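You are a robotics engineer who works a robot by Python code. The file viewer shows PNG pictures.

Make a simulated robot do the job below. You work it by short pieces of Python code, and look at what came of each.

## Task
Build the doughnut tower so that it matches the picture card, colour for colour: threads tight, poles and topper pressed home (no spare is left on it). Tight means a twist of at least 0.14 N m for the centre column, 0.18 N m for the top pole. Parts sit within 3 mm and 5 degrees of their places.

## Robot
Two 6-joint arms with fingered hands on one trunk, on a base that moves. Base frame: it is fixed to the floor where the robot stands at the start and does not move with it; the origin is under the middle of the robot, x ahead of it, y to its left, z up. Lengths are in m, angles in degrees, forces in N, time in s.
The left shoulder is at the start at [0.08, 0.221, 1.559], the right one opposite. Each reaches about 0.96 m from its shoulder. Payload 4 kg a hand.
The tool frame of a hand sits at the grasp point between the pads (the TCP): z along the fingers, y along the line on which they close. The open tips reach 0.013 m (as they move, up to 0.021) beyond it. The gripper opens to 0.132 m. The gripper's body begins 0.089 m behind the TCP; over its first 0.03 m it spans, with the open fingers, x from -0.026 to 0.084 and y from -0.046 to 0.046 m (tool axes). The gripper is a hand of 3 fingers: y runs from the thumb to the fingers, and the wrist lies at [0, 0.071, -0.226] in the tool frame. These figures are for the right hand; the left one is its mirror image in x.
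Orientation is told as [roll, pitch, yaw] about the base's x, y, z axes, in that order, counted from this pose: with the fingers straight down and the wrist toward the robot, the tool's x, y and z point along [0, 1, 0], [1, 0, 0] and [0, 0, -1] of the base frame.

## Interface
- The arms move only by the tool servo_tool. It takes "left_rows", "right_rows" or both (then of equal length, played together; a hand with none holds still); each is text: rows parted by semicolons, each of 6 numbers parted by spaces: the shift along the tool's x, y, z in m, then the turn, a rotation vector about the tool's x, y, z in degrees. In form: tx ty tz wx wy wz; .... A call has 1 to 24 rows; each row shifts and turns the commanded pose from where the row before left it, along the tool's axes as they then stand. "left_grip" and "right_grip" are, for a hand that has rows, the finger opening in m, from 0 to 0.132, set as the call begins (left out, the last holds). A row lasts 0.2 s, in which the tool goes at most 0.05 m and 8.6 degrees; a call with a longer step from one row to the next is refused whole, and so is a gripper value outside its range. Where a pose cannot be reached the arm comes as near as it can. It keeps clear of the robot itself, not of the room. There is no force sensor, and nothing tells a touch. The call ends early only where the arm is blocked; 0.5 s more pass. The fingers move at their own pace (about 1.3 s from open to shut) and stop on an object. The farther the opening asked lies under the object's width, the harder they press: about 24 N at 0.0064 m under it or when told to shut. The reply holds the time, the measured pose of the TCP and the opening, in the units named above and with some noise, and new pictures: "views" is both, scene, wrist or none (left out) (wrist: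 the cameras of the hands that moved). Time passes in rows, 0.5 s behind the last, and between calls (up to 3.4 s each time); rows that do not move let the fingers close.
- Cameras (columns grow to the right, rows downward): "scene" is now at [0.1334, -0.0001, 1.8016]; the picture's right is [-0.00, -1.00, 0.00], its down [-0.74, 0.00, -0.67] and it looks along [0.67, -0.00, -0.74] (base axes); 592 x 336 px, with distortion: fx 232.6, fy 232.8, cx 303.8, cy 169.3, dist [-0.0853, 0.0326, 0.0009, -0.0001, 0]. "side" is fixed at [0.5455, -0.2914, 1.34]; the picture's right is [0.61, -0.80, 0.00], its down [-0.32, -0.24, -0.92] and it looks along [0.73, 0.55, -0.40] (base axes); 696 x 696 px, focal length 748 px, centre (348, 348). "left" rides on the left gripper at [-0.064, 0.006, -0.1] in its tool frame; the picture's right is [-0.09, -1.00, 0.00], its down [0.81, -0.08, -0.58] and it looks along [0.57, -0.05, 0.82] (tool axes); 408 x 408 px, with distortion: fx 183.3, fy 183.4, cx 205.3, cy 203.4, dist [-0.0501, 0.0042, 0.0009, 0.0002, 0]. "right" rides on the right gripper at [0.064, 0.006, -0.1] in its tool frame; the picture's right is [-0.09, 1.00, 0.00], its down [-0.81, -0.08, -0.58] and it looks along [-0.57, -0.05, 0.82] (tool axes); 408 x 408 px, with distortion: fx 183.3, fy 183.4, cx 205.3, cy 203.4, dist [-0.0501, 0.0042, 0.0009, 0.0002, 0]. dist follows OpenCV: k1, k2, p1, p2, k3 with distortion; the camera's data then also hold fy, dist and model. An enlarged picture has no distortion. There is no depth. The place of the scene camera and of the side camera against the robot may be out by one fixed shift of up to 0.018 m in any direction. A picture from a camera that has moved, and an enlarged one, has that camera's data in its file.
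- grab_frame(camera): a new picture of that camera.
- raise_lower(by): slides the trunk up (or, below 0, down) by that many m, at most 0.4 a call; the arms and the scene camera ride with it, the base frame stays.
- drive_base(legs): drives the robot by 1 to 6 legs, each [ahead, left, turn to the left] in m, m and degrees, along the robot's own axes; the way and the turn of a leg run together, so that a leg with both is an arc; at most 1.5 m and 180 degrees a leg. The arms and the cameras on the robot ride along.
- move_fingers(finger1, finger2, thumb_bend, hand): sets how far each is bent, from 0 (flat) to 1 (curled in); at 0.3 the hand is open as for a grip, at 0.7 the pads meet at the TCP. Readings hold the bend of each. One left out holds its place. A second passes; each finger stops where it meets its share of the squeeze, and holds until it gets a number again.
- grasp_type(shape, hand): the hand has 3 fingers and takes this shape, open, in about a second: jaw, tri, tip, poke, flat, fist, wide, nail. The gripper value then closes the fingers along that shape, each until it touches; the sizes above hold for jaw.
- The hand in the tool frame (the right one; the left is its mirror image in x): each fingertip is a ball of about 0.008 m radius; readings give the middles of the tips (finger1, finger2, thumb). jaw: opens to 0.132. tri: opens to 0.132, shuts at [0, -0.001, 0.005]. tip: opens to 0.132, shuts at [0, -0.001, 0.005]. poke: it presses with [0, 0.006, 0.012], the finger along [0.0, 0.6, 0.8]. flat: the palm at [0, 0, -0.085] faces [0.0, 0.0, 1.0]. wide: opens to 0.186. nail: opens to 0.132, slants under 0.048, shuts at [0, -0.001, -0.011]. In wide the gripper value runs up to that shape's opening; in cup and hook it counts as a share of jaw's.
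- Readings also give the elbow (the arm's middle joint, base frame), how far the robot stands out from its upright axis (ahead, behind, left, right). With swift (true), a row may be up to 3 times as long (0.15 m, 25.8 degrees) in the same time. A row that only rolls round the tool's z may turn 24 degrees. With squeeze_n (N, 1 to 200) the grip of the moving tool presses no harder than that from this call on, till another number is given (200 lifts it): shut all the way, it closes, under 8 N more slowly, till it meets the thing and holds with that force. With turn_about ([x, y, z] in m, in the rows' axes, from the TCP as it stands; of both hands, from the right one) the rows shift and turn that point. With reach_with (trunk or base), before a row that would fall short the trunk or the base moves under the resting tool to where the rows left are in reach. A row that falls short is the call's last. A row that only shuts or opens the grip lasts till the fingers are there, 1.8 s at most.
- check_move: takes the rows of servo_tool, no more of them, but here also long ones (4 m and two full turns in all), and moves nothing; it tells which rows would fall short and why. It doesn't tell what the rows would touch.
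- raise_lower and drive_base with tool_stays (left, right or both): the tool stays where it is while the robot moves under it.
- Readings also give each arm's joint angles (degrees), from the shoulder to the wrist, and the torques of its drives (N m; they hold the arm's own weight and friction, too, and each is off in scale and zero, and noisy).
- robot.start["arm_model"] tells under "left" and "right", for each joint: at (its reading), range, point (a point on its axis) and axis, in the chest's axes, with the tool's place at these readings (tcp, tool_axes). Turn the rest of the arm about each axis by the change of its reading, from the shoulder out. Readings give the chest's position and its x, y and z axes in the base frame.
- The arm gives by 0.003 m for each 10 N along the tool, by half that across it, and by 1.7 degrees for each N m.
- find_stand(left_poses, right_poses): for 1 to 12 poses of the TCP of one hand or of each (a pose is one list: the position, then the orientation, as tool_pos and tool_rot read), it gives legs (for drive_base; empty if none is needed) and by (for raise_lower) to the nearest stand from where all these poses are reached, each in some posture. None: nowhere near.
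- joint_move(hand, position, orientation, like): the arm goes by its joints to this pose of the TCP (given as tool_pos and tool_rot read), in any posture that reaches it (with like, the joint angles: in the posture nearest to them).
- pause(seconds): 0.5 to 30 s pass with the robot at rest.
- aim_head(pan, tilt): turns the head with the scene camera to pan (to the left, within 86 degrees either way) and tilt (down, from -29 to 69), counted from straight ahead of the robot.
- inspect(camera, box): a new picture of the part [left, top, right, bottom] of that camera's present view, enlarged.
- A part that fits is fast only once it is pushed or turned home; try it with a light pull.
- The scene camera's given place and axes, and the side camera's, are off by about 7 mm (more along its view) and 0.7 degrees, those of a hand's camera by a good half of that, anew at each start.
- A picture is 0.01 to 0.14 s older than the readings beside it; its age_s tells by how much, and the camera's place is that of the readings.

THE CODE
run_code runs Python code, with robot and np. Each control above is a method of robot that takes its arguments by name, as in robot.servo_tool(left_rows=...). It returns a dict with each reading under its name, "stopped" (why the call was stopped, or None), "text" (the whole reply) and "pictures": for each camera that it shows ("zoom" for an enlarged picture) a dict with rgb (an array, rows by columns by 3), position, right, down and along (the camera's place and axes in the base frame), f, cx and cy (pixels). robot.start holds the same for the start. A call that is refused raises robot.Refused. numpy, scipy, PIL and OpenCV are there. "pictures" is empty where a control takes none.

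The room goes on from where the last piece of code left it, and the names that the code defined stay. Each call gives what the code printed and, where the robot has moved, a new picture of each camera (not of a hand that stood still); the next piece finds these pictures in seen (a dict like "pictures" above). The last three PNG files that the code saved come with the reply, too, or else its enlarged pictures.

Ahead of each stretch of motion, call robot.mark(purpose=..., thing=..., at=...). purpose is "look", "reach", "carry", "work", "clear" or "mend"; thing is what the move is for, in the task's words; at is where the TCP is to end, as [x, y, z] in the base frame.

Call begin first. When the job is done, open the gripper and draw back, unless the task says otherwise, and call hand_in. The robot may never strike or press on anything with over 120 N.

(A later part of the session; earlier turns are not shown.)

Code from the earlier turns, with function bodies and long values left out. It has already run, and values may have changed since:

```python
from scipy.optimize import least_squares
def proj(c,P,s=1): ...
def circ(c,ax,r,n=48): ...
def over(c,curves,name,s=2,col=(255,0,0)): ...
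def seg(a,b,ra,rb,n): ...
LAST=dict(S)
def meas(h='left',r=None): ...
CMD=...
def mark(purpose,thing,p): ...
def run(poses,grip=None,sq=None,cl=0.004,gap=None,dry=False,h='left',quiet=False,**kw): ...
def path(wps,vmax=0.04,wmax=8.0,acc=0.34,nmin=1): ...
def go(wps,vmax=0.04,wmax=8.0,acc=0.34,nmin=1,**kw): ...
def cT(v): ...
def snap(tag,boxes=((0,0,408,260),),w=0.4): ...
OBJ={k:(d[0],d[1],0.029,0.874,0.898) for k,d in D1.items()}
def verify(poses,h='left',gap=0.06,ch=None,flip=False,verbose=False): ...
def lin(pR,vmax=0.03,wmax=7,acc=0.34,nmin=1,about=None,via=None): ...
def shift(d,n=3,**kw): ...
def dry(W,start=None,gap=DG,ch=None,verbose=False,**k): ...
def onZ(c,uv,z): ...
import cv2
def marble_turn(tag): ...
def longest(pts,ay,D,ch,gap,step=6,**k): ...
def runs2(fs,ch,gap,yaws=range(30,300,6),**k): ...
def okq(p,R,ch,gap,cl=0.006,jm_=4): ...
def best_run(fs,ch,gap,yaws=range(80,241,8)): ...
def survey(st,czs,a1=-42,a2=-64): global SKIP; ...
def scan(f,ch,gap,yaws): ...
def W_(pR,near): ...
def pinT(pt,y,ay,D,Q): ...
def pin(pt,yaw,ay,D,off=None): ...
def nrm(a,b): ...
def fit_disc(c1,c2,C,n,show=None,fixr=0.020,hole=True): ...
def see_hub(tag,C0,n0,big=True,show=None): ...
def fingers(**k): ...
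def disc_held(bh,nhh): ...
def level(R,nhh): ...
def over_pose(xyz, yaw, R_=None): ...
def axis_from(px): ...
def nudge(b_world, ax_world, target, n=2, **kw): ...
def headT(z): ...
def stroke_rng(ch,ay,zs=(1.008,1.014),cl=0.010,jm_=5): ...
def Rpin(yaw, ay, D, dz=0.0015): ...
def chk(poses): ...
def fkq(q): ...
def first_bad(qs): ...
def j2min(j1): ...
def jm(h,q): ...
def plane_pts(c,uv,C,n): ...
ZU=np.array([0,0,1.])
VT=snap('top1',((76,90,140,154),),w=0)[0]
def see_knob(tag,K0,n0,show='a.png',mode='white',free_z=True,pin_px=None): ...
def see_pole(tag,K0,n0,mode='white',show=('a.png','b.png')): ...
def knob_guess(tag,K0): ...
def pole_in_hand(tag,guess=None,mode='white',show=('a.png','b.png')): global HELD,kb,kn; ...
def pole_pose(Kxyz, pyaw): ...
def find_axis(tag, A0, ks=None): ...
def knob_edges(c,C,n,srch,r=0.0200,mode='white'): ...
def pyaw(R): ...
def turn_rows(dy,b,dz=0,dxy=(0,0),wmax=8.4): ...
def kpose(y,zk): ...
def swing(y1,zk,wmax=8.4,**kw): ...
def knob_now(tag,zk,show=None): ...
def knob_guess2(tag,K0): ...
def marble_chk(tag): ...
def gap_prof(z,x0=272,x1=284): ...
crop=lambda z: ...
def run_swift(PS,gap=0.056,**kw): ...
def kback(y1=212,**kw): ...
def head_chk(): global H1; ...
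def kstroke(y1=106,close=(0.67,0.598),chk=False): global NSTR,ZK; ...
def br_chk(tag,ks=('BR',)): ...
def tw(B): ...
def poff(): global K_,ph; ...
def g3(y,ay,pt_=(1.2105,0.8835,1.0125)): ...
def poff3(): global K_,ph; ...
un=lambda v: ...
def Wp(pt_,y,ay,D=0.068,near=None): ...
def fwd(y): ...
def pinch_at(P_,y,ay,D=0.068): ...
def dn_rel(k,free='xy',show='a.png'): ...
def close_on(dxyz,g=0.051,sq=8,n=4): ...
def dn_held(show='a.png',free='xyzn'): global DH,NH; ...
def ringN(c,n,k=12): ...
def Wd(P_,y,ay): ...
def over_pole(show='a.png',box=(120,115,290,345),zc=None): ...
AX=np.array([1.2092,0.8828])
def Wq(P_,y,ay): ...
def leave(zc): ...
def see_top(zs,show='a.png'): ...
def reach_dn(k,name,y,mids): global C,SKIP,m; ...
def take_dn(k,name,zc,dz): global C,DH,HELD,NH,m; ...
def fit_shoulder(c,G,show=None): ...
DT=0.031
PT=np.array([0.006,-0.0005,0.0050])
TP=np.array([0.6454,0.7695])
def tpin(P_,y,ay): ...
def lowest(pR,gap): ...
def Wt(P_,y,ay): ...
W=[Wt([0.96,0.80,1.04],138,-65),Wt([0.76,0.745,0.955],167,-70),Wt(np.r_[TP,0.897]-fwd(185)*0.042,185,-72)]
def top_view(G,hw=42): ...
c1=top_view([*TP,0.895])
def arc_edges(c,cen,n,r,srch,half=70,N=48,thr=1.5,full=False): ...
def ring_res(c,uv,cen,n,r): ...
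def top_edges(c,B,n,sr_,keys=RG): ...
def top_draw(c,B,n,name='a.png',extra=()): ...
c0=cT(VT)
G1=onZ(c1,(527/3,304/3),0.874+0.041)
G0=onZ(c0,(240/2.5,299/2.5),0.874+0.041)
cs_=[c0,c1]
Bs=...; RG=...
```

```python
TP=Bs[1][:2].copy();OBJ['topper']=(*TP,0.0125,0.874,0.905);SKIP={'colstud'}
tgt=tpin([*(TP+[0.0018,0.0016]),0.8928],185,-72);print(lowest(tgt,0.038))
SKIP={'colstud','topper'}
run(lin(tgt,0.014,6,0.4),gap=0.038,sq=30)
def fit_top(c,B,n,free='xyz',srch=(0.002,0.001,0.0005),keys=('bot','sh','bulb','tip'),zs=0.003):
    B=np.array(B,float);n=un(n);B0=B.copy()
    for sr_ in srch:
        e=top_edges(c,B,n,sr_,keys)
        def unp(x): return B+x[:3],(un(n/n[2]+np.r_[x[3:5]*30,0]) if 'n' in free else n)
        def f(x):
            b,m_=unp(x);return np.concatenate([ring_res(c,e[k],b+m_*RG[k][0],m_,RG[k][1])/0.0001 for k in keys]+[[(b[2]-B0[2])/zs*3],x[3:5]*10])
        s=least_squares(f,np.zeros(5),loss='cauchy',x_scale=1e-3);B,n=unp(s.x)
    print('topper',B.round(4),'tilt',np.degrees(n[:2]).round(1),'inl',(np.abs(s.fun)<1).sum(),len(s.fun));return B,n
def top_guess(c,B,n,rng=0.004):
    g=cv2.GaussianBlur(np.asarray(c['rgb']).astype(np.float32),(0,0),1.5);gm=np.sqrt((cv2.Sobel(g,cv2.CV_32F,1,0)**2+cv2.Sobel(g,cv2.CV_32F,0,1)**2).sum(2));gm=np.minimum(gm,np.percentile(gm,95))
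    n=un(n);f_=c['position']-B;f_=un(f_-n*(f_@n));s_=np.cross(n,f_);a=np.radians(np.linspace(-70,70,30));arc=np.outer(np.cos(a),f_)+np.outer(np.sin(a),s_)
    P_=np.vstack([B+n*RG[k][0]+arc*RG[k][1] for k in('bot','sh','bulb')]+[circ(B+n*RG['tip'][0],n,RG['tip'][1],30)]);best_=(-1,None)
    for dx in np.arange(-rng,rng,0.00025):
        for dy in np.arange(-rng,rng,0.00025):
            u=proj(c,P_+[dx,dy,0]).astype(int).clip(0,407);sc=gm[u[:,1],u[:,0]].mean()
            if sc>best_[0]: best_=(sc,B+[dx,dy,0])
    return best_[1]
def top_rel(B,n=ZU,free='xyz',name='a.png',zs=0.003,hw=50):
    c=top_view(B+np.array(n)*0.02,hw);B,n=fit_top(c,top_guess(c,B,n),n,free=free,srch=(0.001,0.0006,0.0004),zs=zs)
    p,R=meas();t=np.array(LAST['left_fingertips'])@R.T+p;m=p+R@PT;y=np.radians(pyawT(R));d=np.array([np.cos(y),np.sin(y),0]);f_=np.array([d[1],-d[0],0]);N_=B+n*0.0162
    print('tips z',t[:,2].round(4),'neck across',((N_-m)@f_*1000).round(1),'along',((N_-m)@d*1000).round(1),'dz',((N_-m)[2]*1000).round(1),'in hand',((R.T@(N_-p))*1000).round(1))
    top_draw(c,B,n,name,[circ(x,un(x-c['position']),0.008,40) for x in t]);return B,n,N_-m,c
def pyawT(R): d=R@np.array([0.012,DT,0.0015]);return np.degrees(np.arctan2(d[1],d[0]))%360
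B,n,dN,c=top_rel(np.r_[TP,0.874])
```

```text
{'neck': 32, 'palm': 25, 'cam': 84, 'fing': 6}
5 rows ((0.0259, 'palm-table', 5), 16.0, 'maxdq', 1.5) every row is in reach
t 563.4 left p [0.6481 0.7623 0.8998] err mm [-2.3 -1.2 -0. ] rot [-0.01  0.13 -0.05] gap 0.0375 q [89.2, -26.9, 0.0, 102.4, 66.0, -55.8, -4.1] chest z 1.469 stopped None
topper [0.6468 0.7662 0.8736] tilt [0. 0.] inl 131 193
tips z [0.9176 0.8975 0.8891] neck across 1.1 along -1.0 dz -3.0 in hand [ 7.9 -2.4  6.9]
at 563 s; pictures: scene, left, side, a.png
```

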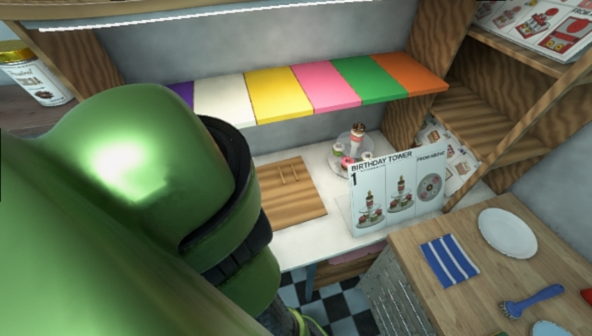

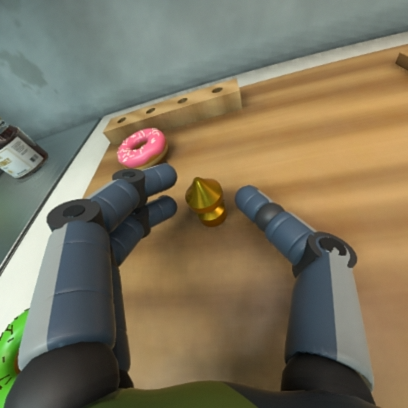

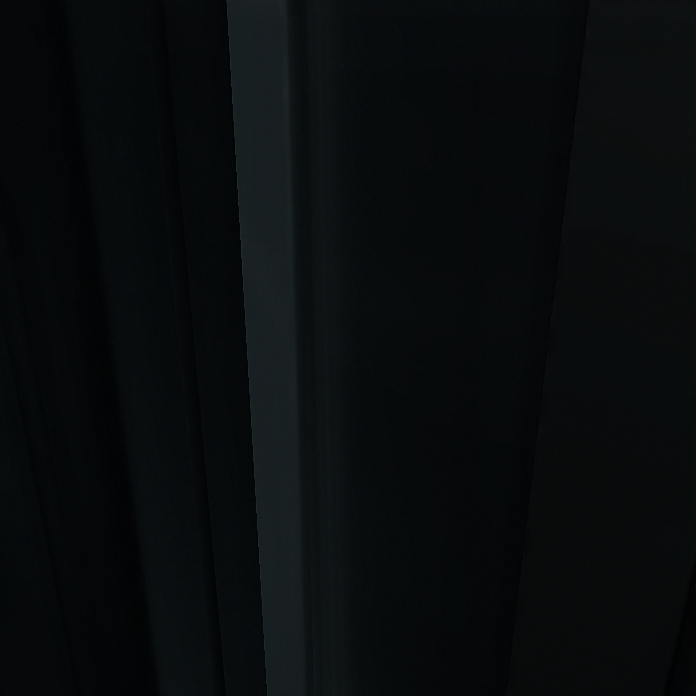

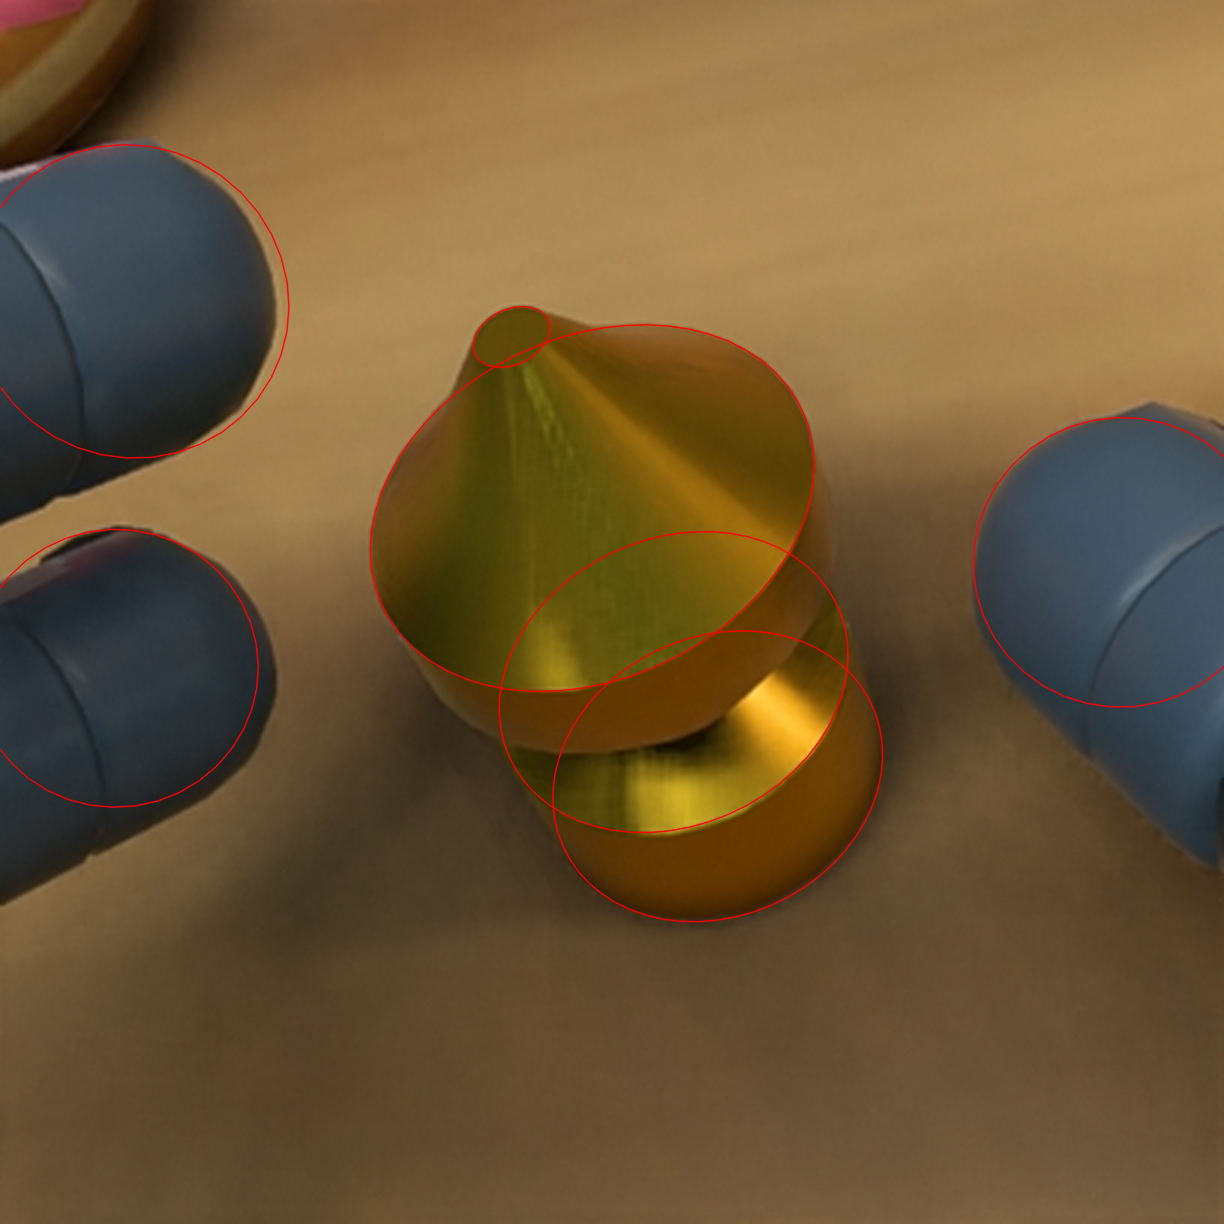

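```python
shift([dN[0],dN[1]-0.0004,-0.0026],n=2,gap=0.038)
B,n,dN,c=top_rel(B,name='b.png')
if np.abs(dN).max()<0.0018:
    fingers(finger2=0.675,thumb_bend=0.655)
    B,n,dN,c=top_rel(B,free='xyzn')
```

```text
2 rows ((0.0233, 'palm-table', 2), 20.6, 'maxdq', 0.3) every row is in reach
t 564.3 left p [0.6483 0.7627 0.8967] err mm [-3.  -1.6 -0.5] rot [-0.01  0.13 -0.05] gap 0.0375 q [89.0, -26.7, 0.0, 101.8, 66.3, -55.5, -4.4] chest z 1.469 stopped None
topper [0.6468 0.7659 0.8736] tilt [0. 0.] inl 127 194
tips z [0.9145 0.8944 0.886 ] neck across 0.4 along -0.7 dz 0.1 in hand [ 5.5 -1.1  5.4]
t 565.7 bend [0.59, 0.67, 0.65] tips [[-11.3, 26.1, 4.9], [12.0, 11.6, 5.9], [0.4, -18.3, 4.1]]
topper [0.6499 0.766  0.8746] tilt [-0.6  1.2] inl 131 189
tips z [0.9143 0.8883 0.8883] neck across 0.5 along -3.3 dz 1.3 in hand [ 3.5 -3.   5. ]
at 566 s; pictures: scene, left, side, b.png, a.png
```

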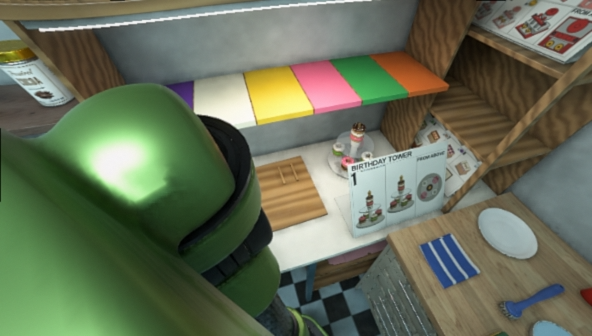

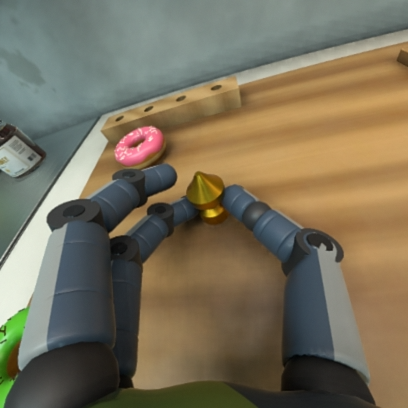

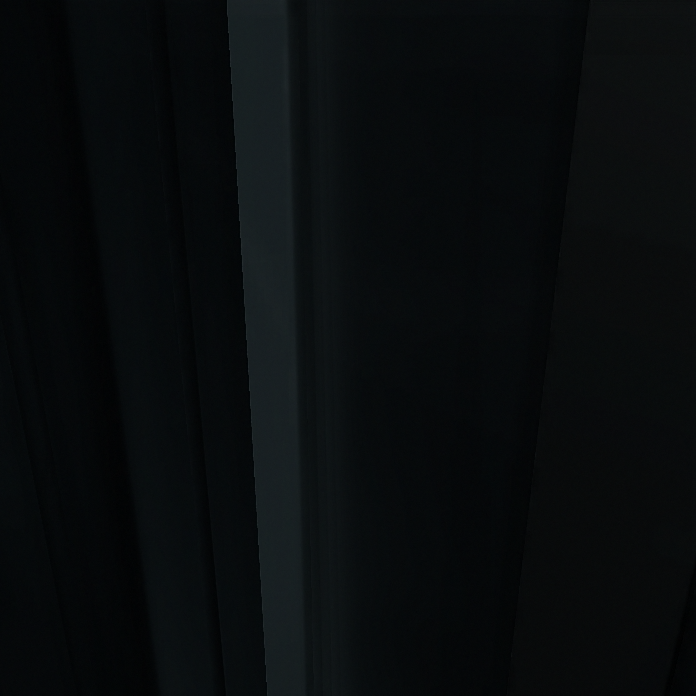

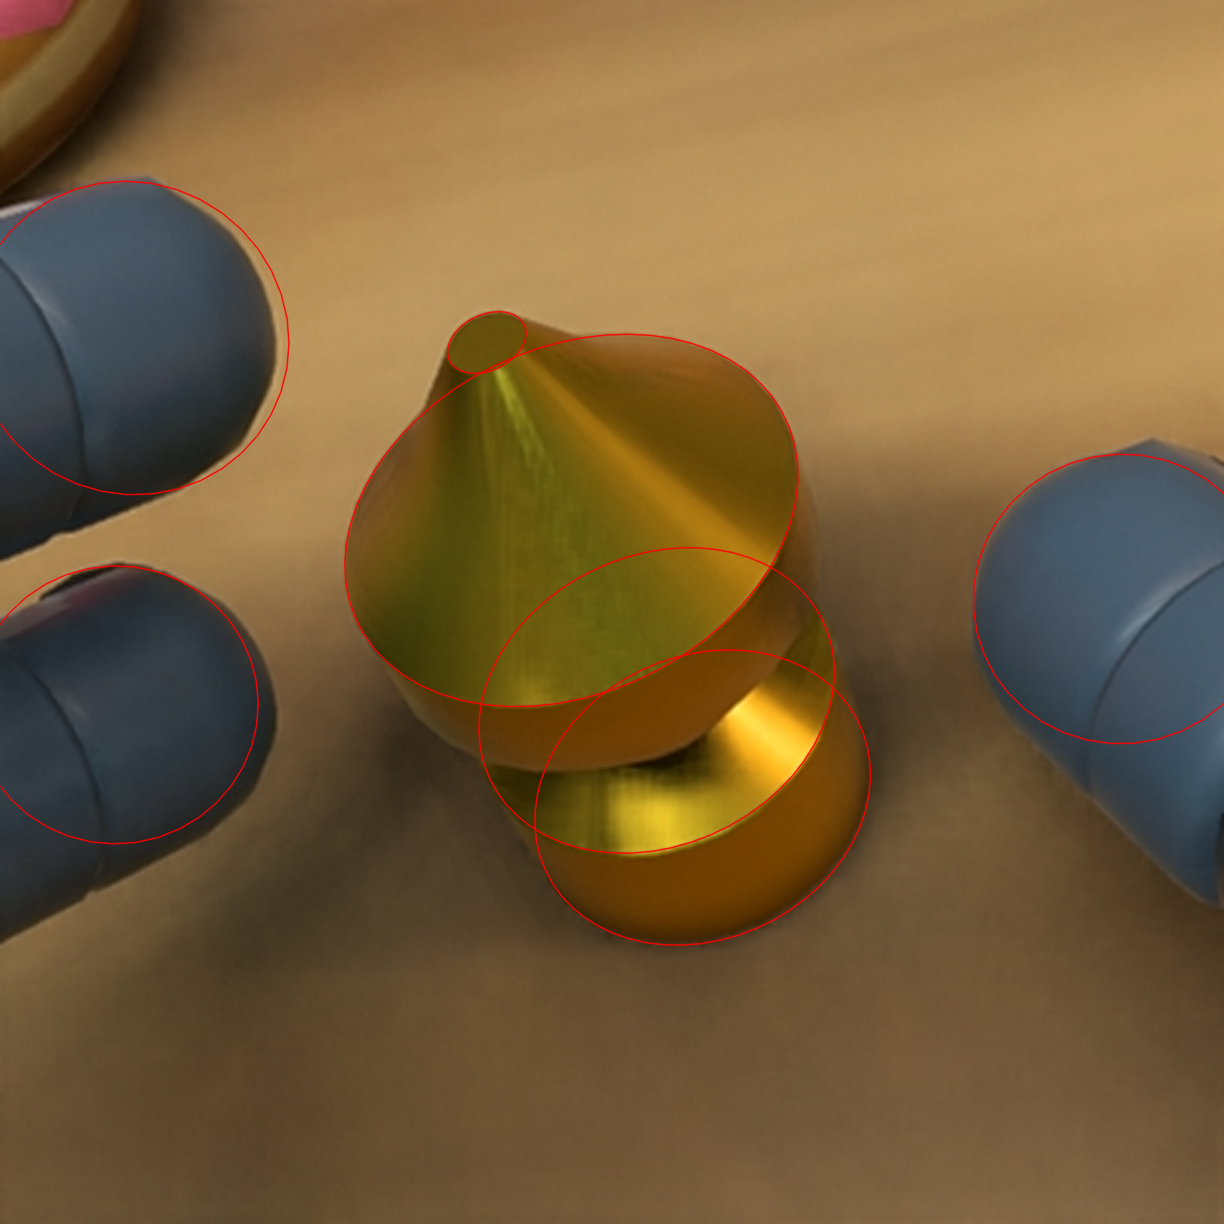

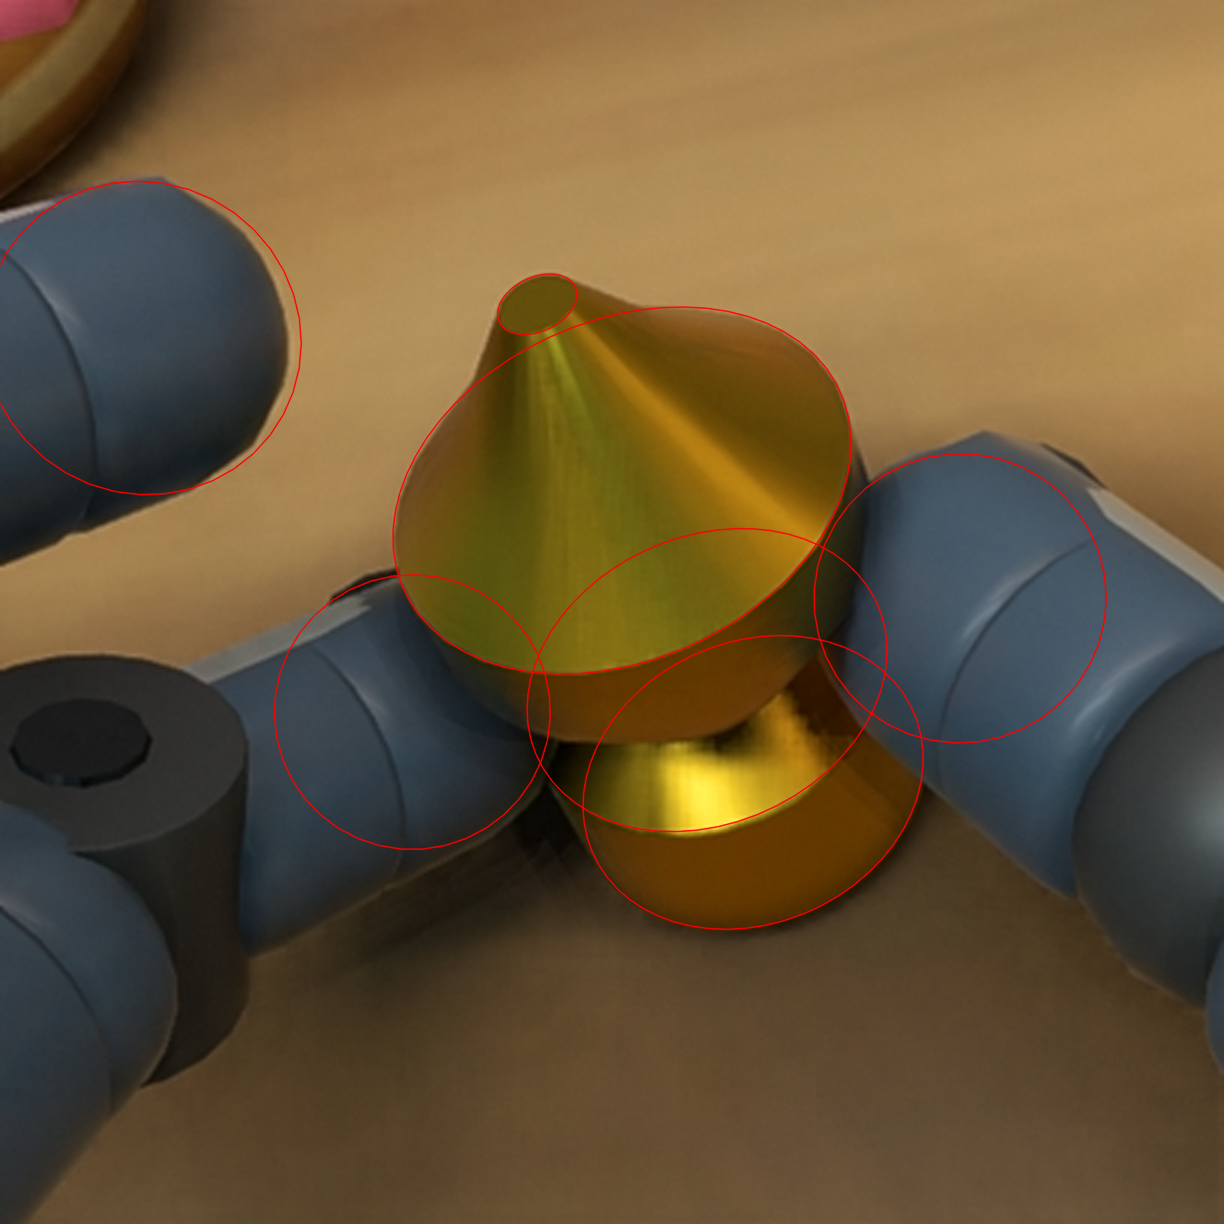

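```python
fingers(finger2=0.77,thumb_bend=0.675)
B,n,dN,c=top_rel(B,n,free='xyzn',name='b.png')
p,R=meas();BH=R.T@(B-p);NH=R.T@n
mark('carry','topper',[*AX,1.135])
pc,Rc=CMD['left'];run([(pc+np.array([0.006,0.0,0])*k_+[0,0,z_],Rc) for k_,z_ in((0,0.004),(0.2,0.013),(0.6,0.024),(1,0.030))],gap=0.038)
def top_held(name='a.png'):
    global BH,NH
    p,R=meas();B,n,dN,c=top_rel(p+R@BH,R@NH,free='xyzn',name=name,zs=0.01);BH=R.T@(B-p);NH=R.T@n;print('BH',(BH*1000).round(2),'NH',NH.round(4),LAST['left_fingertips']);return B,n
B,n=top_held()
```

```text
t 566.6 bend [0.59, 0.65, 0.68] tips [[-11.3, 26.1, 4.9], [12.3, 16.3, 5.4], [-0.2, -11.4, 3.9]]
topper [0.646  0.7674 0.8745] tilt [-1.1  1. ] inl 52 143
tips z [0.9143 0.8898 0.8914] neck across 2.2 along 0.7 dz 1.2 in hand [4.5 0.7 6.7]
4 rows ((0.0273, 'palm-table', 1), 20.7, 'maxdq', 2.3) every row is in reach
t 567.8 left p [0.6551 0.7627 0.9265] err mm [-2.2 -1.6 -0.7] rot [-0.1   0.23 -0.02] gap 0.0251 q [87.1, -28.5, 0.0, 108.2, 63.2, -55.8, 1.6] chest z 1.469 stopped None
topper [0.6514 0.7666 0.907 ] tilt [-2.  -0.8] inl 129 184
tips z [0.9443 0.9199 0.9214] neck across 1.2 along 2.0 dz 3.6 in hand [3.2 2.8 5.1]
BH [17.15 -3.58 10.23] NH [-0.8627  0.393  -0.3184] [[-0.0113, 0.0261, 0.0049], [0.0123, 0.0163, 0.0054], [-0.0002, -0.0114, 0.0039]]
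at 568 s; pictures: scene, left, side, b.png, a.png
```

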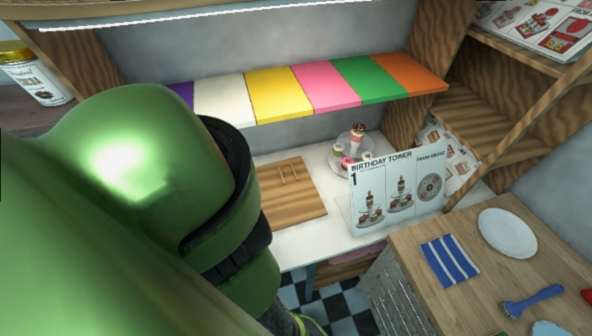

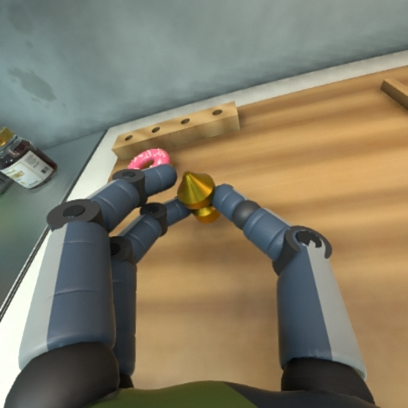

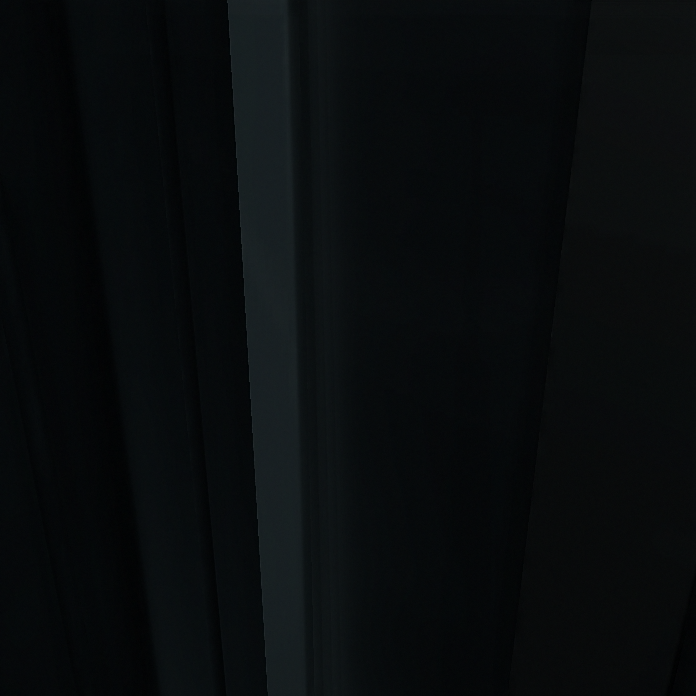

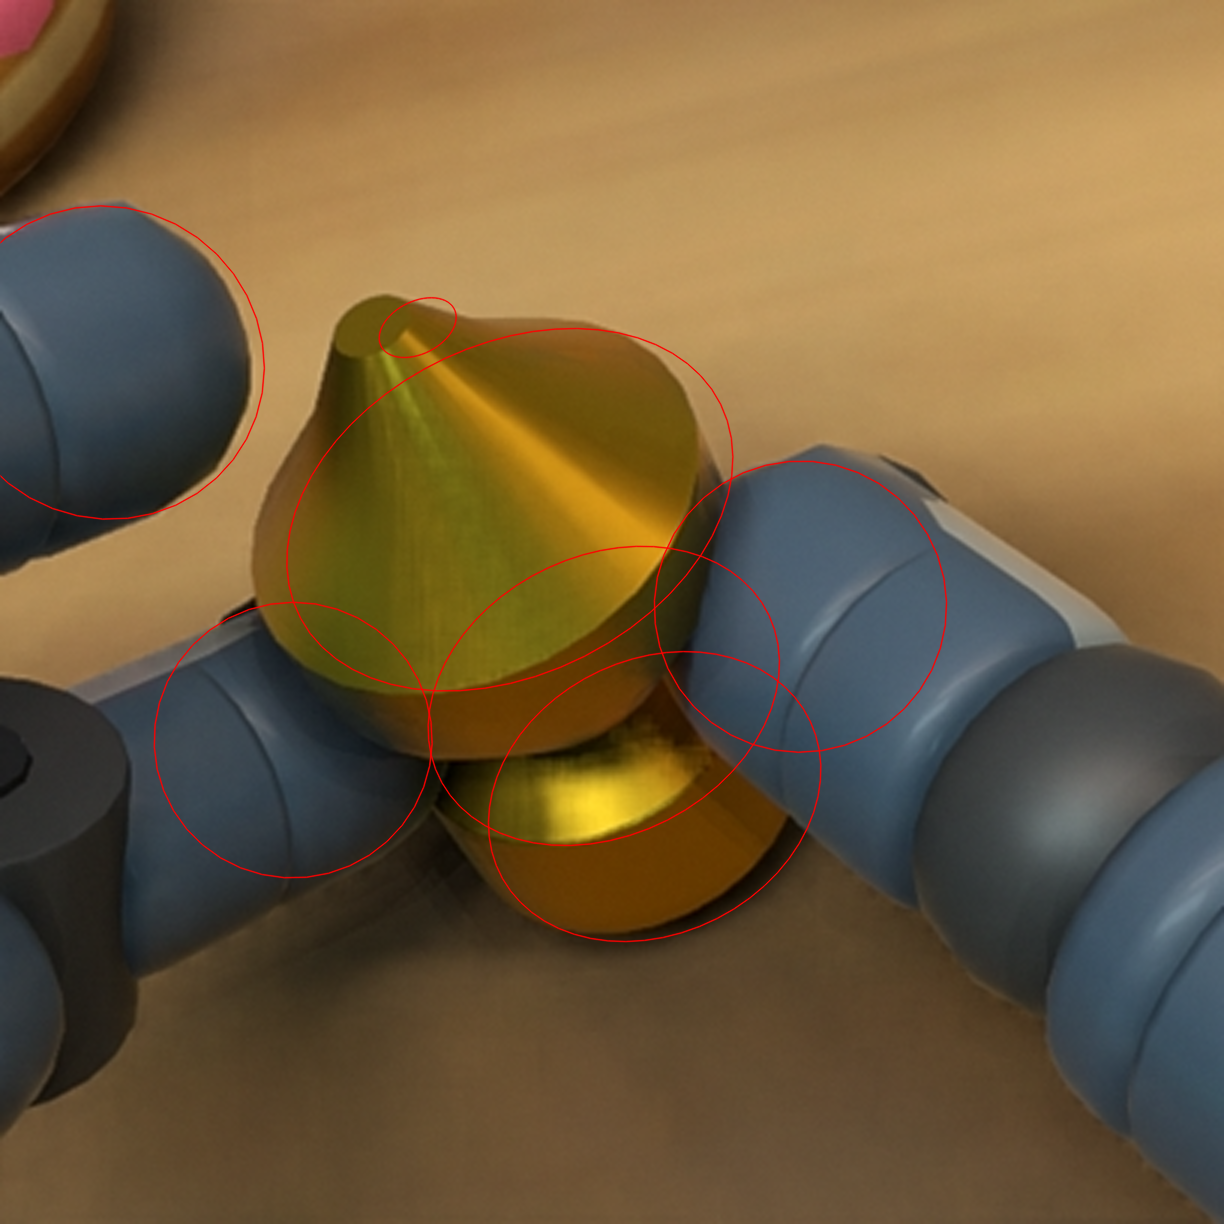

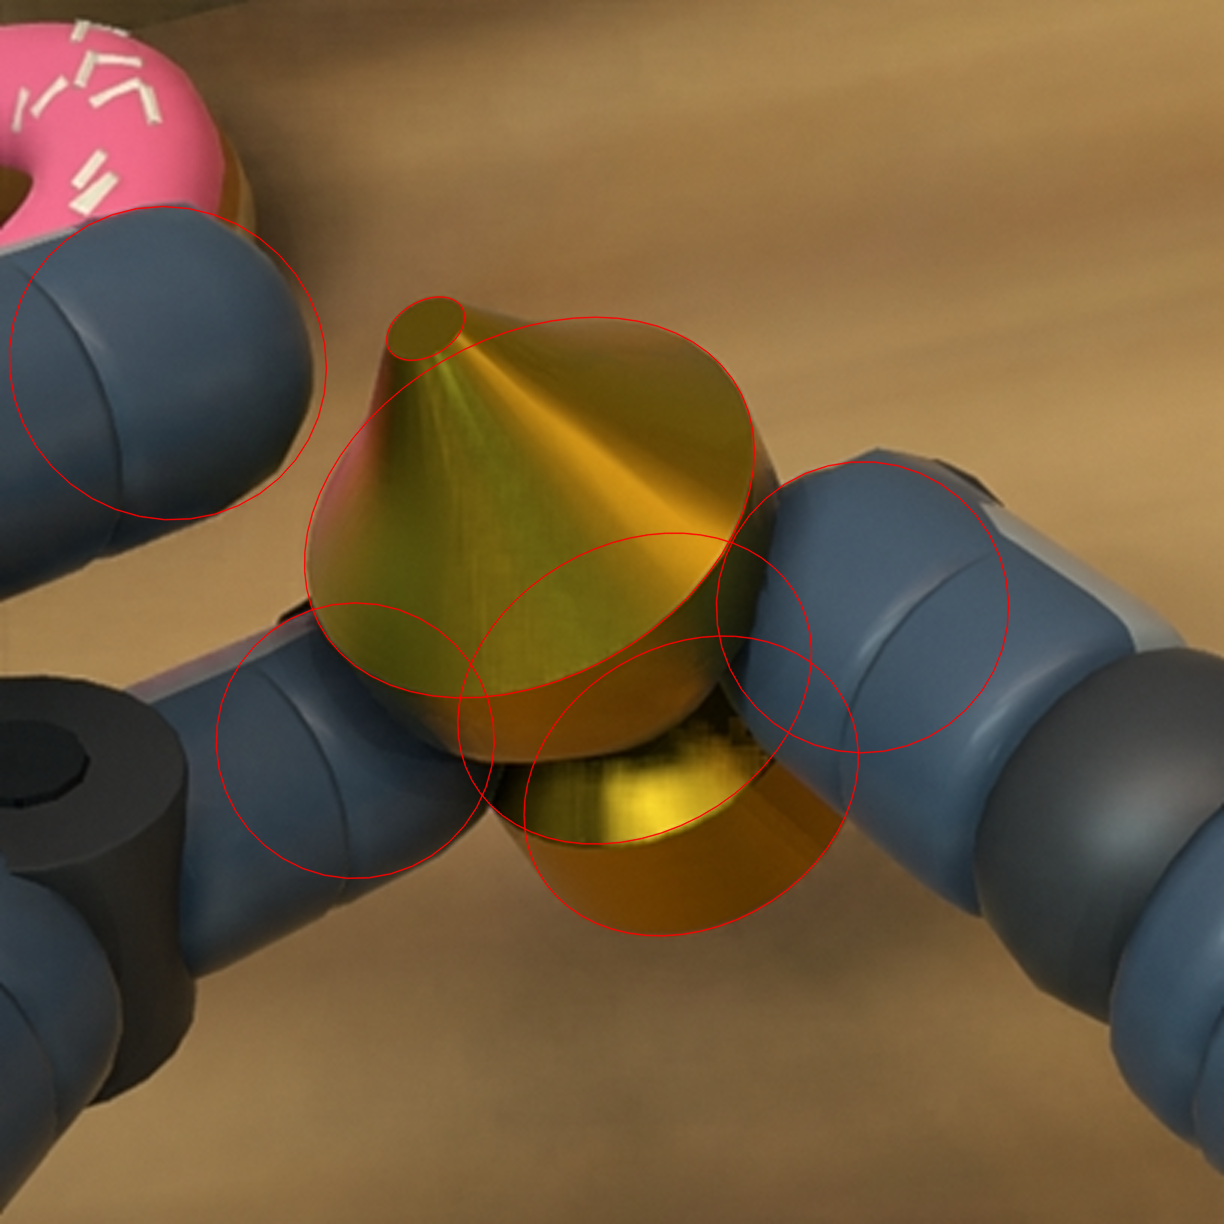

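```python
HELD=np.vstack([seg(BH+NH*0.0095,BH+NH*0.029,0.0115,0.0125,3)]);OBJ.pop('topper',None);SKIP={'colstud'}
def tp(B_,y,ay=-72):
    R=level(Rpin(y,ay,DT),NH);return np.array(B_)-R@BH,R
def Wb(B_,y): return W_(tp(B_,y),y)
W=[Wb([0.78,0.77,0.965],172),Wb([0.96,0.815,1.05],152),Wb([1.11,0.865,1.112],158),Wb([*AX+[0.0018,0.0005],1.1215],168)]
print(np.round(W,3));print(dry(W,gap=0.036,verbose=True));print(chk(path(W)))
```

```text
[[  0.784   0.765   0.984 120.448 -59.619 -50.986]
 [  0.962   0.81    1.069 100.448 -59.619 -50.986]
 [  1.112   0.86    1.131 106.448 -59.619 -50.986]
 [  1.214   0.879   1.141 116.448 -59.619 -50.986]]
1 [0.6693 0.7643 0.9325] [ 82. -29.   0. 109.  62. -53.   5.] 0.059 palm-table
2 [0.6931 0.7644 0.9431] [ 77. -30.   0. 112.  59. -51.   9.] 0.07 palm-table
3 [0.7282 0.7647 0.959 ] [ 69. -30.   0. 115.  55. -49.  15.] 0.086 palm-table
4 [0.7631 0.7651 0.975 ] [ 62. -30.   0. 118.  51. -49.  20.] 0.102 palm-table
5 [0.7979 0.7662 0.9912] [ 56. -29.   0. 120.  48. -49.  25.] 0.118 palm-table
6 [0.8322 0.7716 1.0077] [ 52. -26.   0. 121.  46. -52.  28.] 0.135 palm-table
7 [0.8659 0.78   1.0242] [ 49. -23.   0. 121.  45. -56.  30.] 0.151 cam-shelf
8 [0.8993 0.7901 1.0404] [ 46. -19.   0. 121.  44. -60.  33.] 0.132 cam-shelf
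9 [0.9327 0.8007 1.0563] [ 42. -14.   0. 120.  42. -62.  36.] 0.113 cam-shelf
10 [0.9664 0.8109 1.0715] [ 38. -10.   0. 119.  39. -62.  41.] 0.089 palm-card
11 [0.9997 0.8218 1.0874] [ 33.  -5.   0. 117.  34. -62.  47.] 0.059 palm-card
12 [1.0325 0.8338 1.1035] [ 29.  -0.   0. 115.  29. -62.  53.] 0.039 palm-card
13 [1.0659 0.8459 1.1182] [ 26.   5.   0. 112.  24. -61.  59.] 0.032 neck-card
14 [1.1009 0.8569 1.1294] [ 22.  10.   0. 107.  18. -60.  65.] 0.029 cam-shelf
15 [1.138  0.8655 1.135 ] [ 18.  15.   0. 101.  12. -57.  71.] 0.024 cam-shelf
16 [1.1754 0.873  1.1391] [ 14.  21.   0.  94.   5. -54.  78.] 0.019 fing-toppole
17 [1.2012 0.877  1.1407] [ 12.  25.   0.  88.  -1. -52.  85.] 0.016 held-toppole
18 [1.2142 0.8785 1.141 ] [ 10.  27.   0.  84.  -4. -51.  88.] 0.015 held-toppole
(18, ((0.0155, 'held-toppole', 18), -1.5, 'maxdq', 7.6))
left hand would fall short: row 5, 6, 7, 8, 9, 10, 11, 12, 13, 14, 15, 16, 17, 18 (row 5: the arm would meet the robot's body; short by 0.029 m and 3.0 degrees; another posture of the arm reaches the last pose; with reach_with the robot looks for a place from which the rows are in reach)
at 568 s; pictures: scene, side
```

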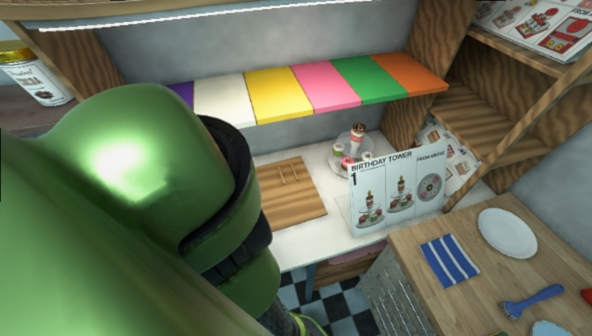

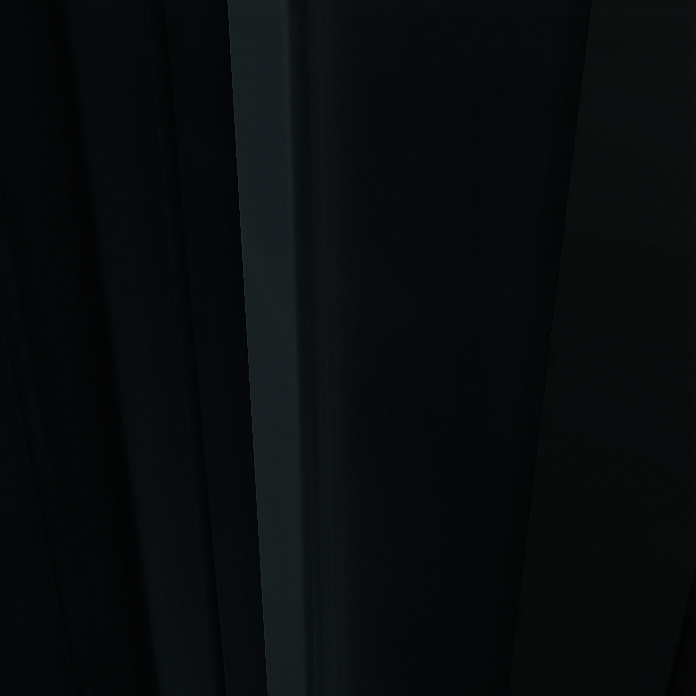

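```python
W=[Wb([0.77,0.81,0.955],168),Wb([0.95,0.85,1.04],152),Wb([1.11,0.872,1.112],158),Wb([*AX+[0.0018,0.0005],1.1215],168)]
print(dry(W,gap=0.036,verbose=True));print(chk(path(W)))
```

```text
1 [0.6687 0.7691 0.9314] [ 83. -28.   0. 108.  62. -54.   4.] 0.058 palm-table
2 [0.6914 0.7783 0.9402] [ 79. -27.   0. 110.  60. -55.   7.] 0.067 palm-table
3 [0.7251 0.7904 0.9539] [ 73. -25.   0. 111.  57. -56.  11.] 0.081 palm-table
4 [0.7589 0.8011 0.9683] [ 68. -23.   0. 112.  54. -57.  14.] 0.095 palm-table
5 [0.7929 0.8106 0.9833] [ 63. -21.   0. 113.  52. -59.  18.] 0.11 palm-table
6 [0.8267 0.819  0.9992] [ 59. -18.   0. 114.  51. -61.  21.] 0.126 palm-table
7 [0.8605 0.8268 1.0155] [ 55. -15.   0. 114.  49. -63.  24.] 0.143 palm-table
8 [0.8943 0.8339 1.0321] [ 51. -12.   0. 114.  48. -64.  27.] 0.128 cam-shelf
9 [0.9284 0.8404 1.0485] [ 46.  -9.   0. 114.  45. -64.  32.] 0.111 wrist-shelf
10 [0.9626 0.8463 1.0646] [ 41.  -5.   0. 114.  41. -64.  37.] 0.094 cam-shelf
11 [0.9963 0.8515 1.0821] [ 36.  -2.   0. 113.  37. -63.  44.] 0.077 cam-shelf
12 [1.0298 0.8562 1.1   ] [ 32.   2.   0. 112.  31. -62.  51.] 0.057 palm-card
13 [1.0641 0.8607 1.1166] [ 27.   6.   0. 110.  25. -61.  57.] 0.042 cam-shelf
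14 [1.1    0.8652 1.1291] [ 23.  11.   0. 106.  19. -60.  64.] 0.03 cam-shelf
15 [1.1376 0.8698 1.1349] [ 19.  15.   0. 101.  13. -57.  70.] 0.024 cam-shelf
16 [1.1754 0.8743 1.1391] [ 14.  21.   0.  94.   5. -54.  78.] 0.018 fing-toppole
17 [1.2012 0.8772 1.1407] [ 12.  25.   0.  88.  -1. -52.  85.] 0.016 held-toppole
18 [1.2142 0.8785 1.141 ] [ 10.  27.   0.  84.  -4. -51.  88.] 0.015 held-toppole
(18, ((0.0155, 'held-toppole', 18), 10.6, 'maxdq', 8.0))
every row is in reach
at 568 s; pictures: scene, side
```

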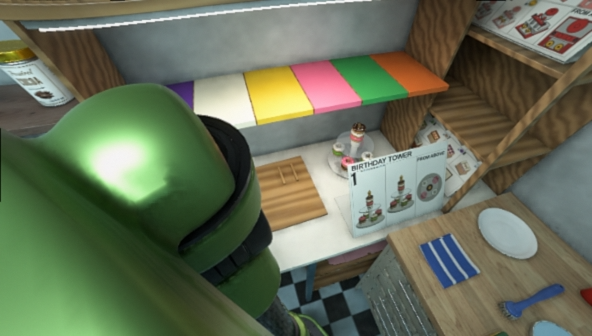

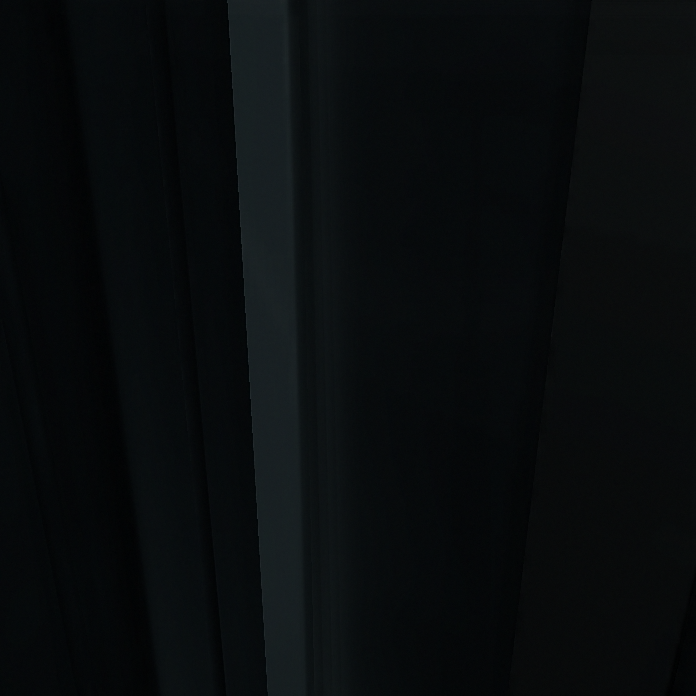

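```python
SKIP={'colstud','toppole','t1'}
for y in(150,158,168,180): print(y,[verify([tp([*AX,z_],y)],gap=0.036)[0][:2] for z_ in(1.1215,1.10,1.088)])
SKIP={'colstud'}
if verify([tp([*AX,1.088],168)],gap=0.036) is not None:
    go(W,vmax=0.038,acc=0.3,gap=0.036,cl=0.008)
    B,n=top_held('b.png')
    cp=top_view([*AX,1.100],hw=40)
    over(cp,[circ(B,n,0.0108,60),circ(np.r_[AX,1.102],ZU,0.0028),circ(np.r_[AX,1.092],ZU,0.006)],'a.png',3)
```

```text
150 [(0.013, 'wrist-shelf'), (0.0333, 'wrist-shelf'), (0.0263, 'fore2-card')]
158 [(0.0176, 'cam-shelf'), (0.0295, 'fore2-card'), (0.0192, 'fore2-card')]
168 [(0.0176, 'cam-shelf'), (0.0311, 'fore2-card'), (0.0209, 'fore2-card')]
180 [(0.0176, 'cam-shelf'), (0.0343, 'neck-card'), (0.0239, 'neck-card')]
19 rows ((0.0155, 'held-toppole', 19), 10.8, 'maxdq', 7.3) every row is in reach
t 572.8 left p [1.214  0.8768 1.139 ] err mm [-0.1 -1.8 -2. ] rot [-0.2   0.44  0.04] gap 0.0245 q [10.2, 25.7, 0.0, 86.5, -4.6, -52.4, 88.4] chest z 1.469 stopped None
topper [1.2107 0.8821 1.1197] tilt [-0.5  0.1] inl 129 173
tips z [1.1575 1.1332 1.133 ] neck across 1.7 along 2.3 dz 3.9 in hand [3.1 3.2 5.5]
BH [16.9  -3.35 10.74] NH [-0.8547  0.4071 -0.3222] [[-0.0113, 0.0261, 0.0049], [0.0123, 0.0163, 0.0054], [0.0008, -0.0109, 0.003]]
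at 573 s; pictures: scene, left, side, b.png, a.png
```

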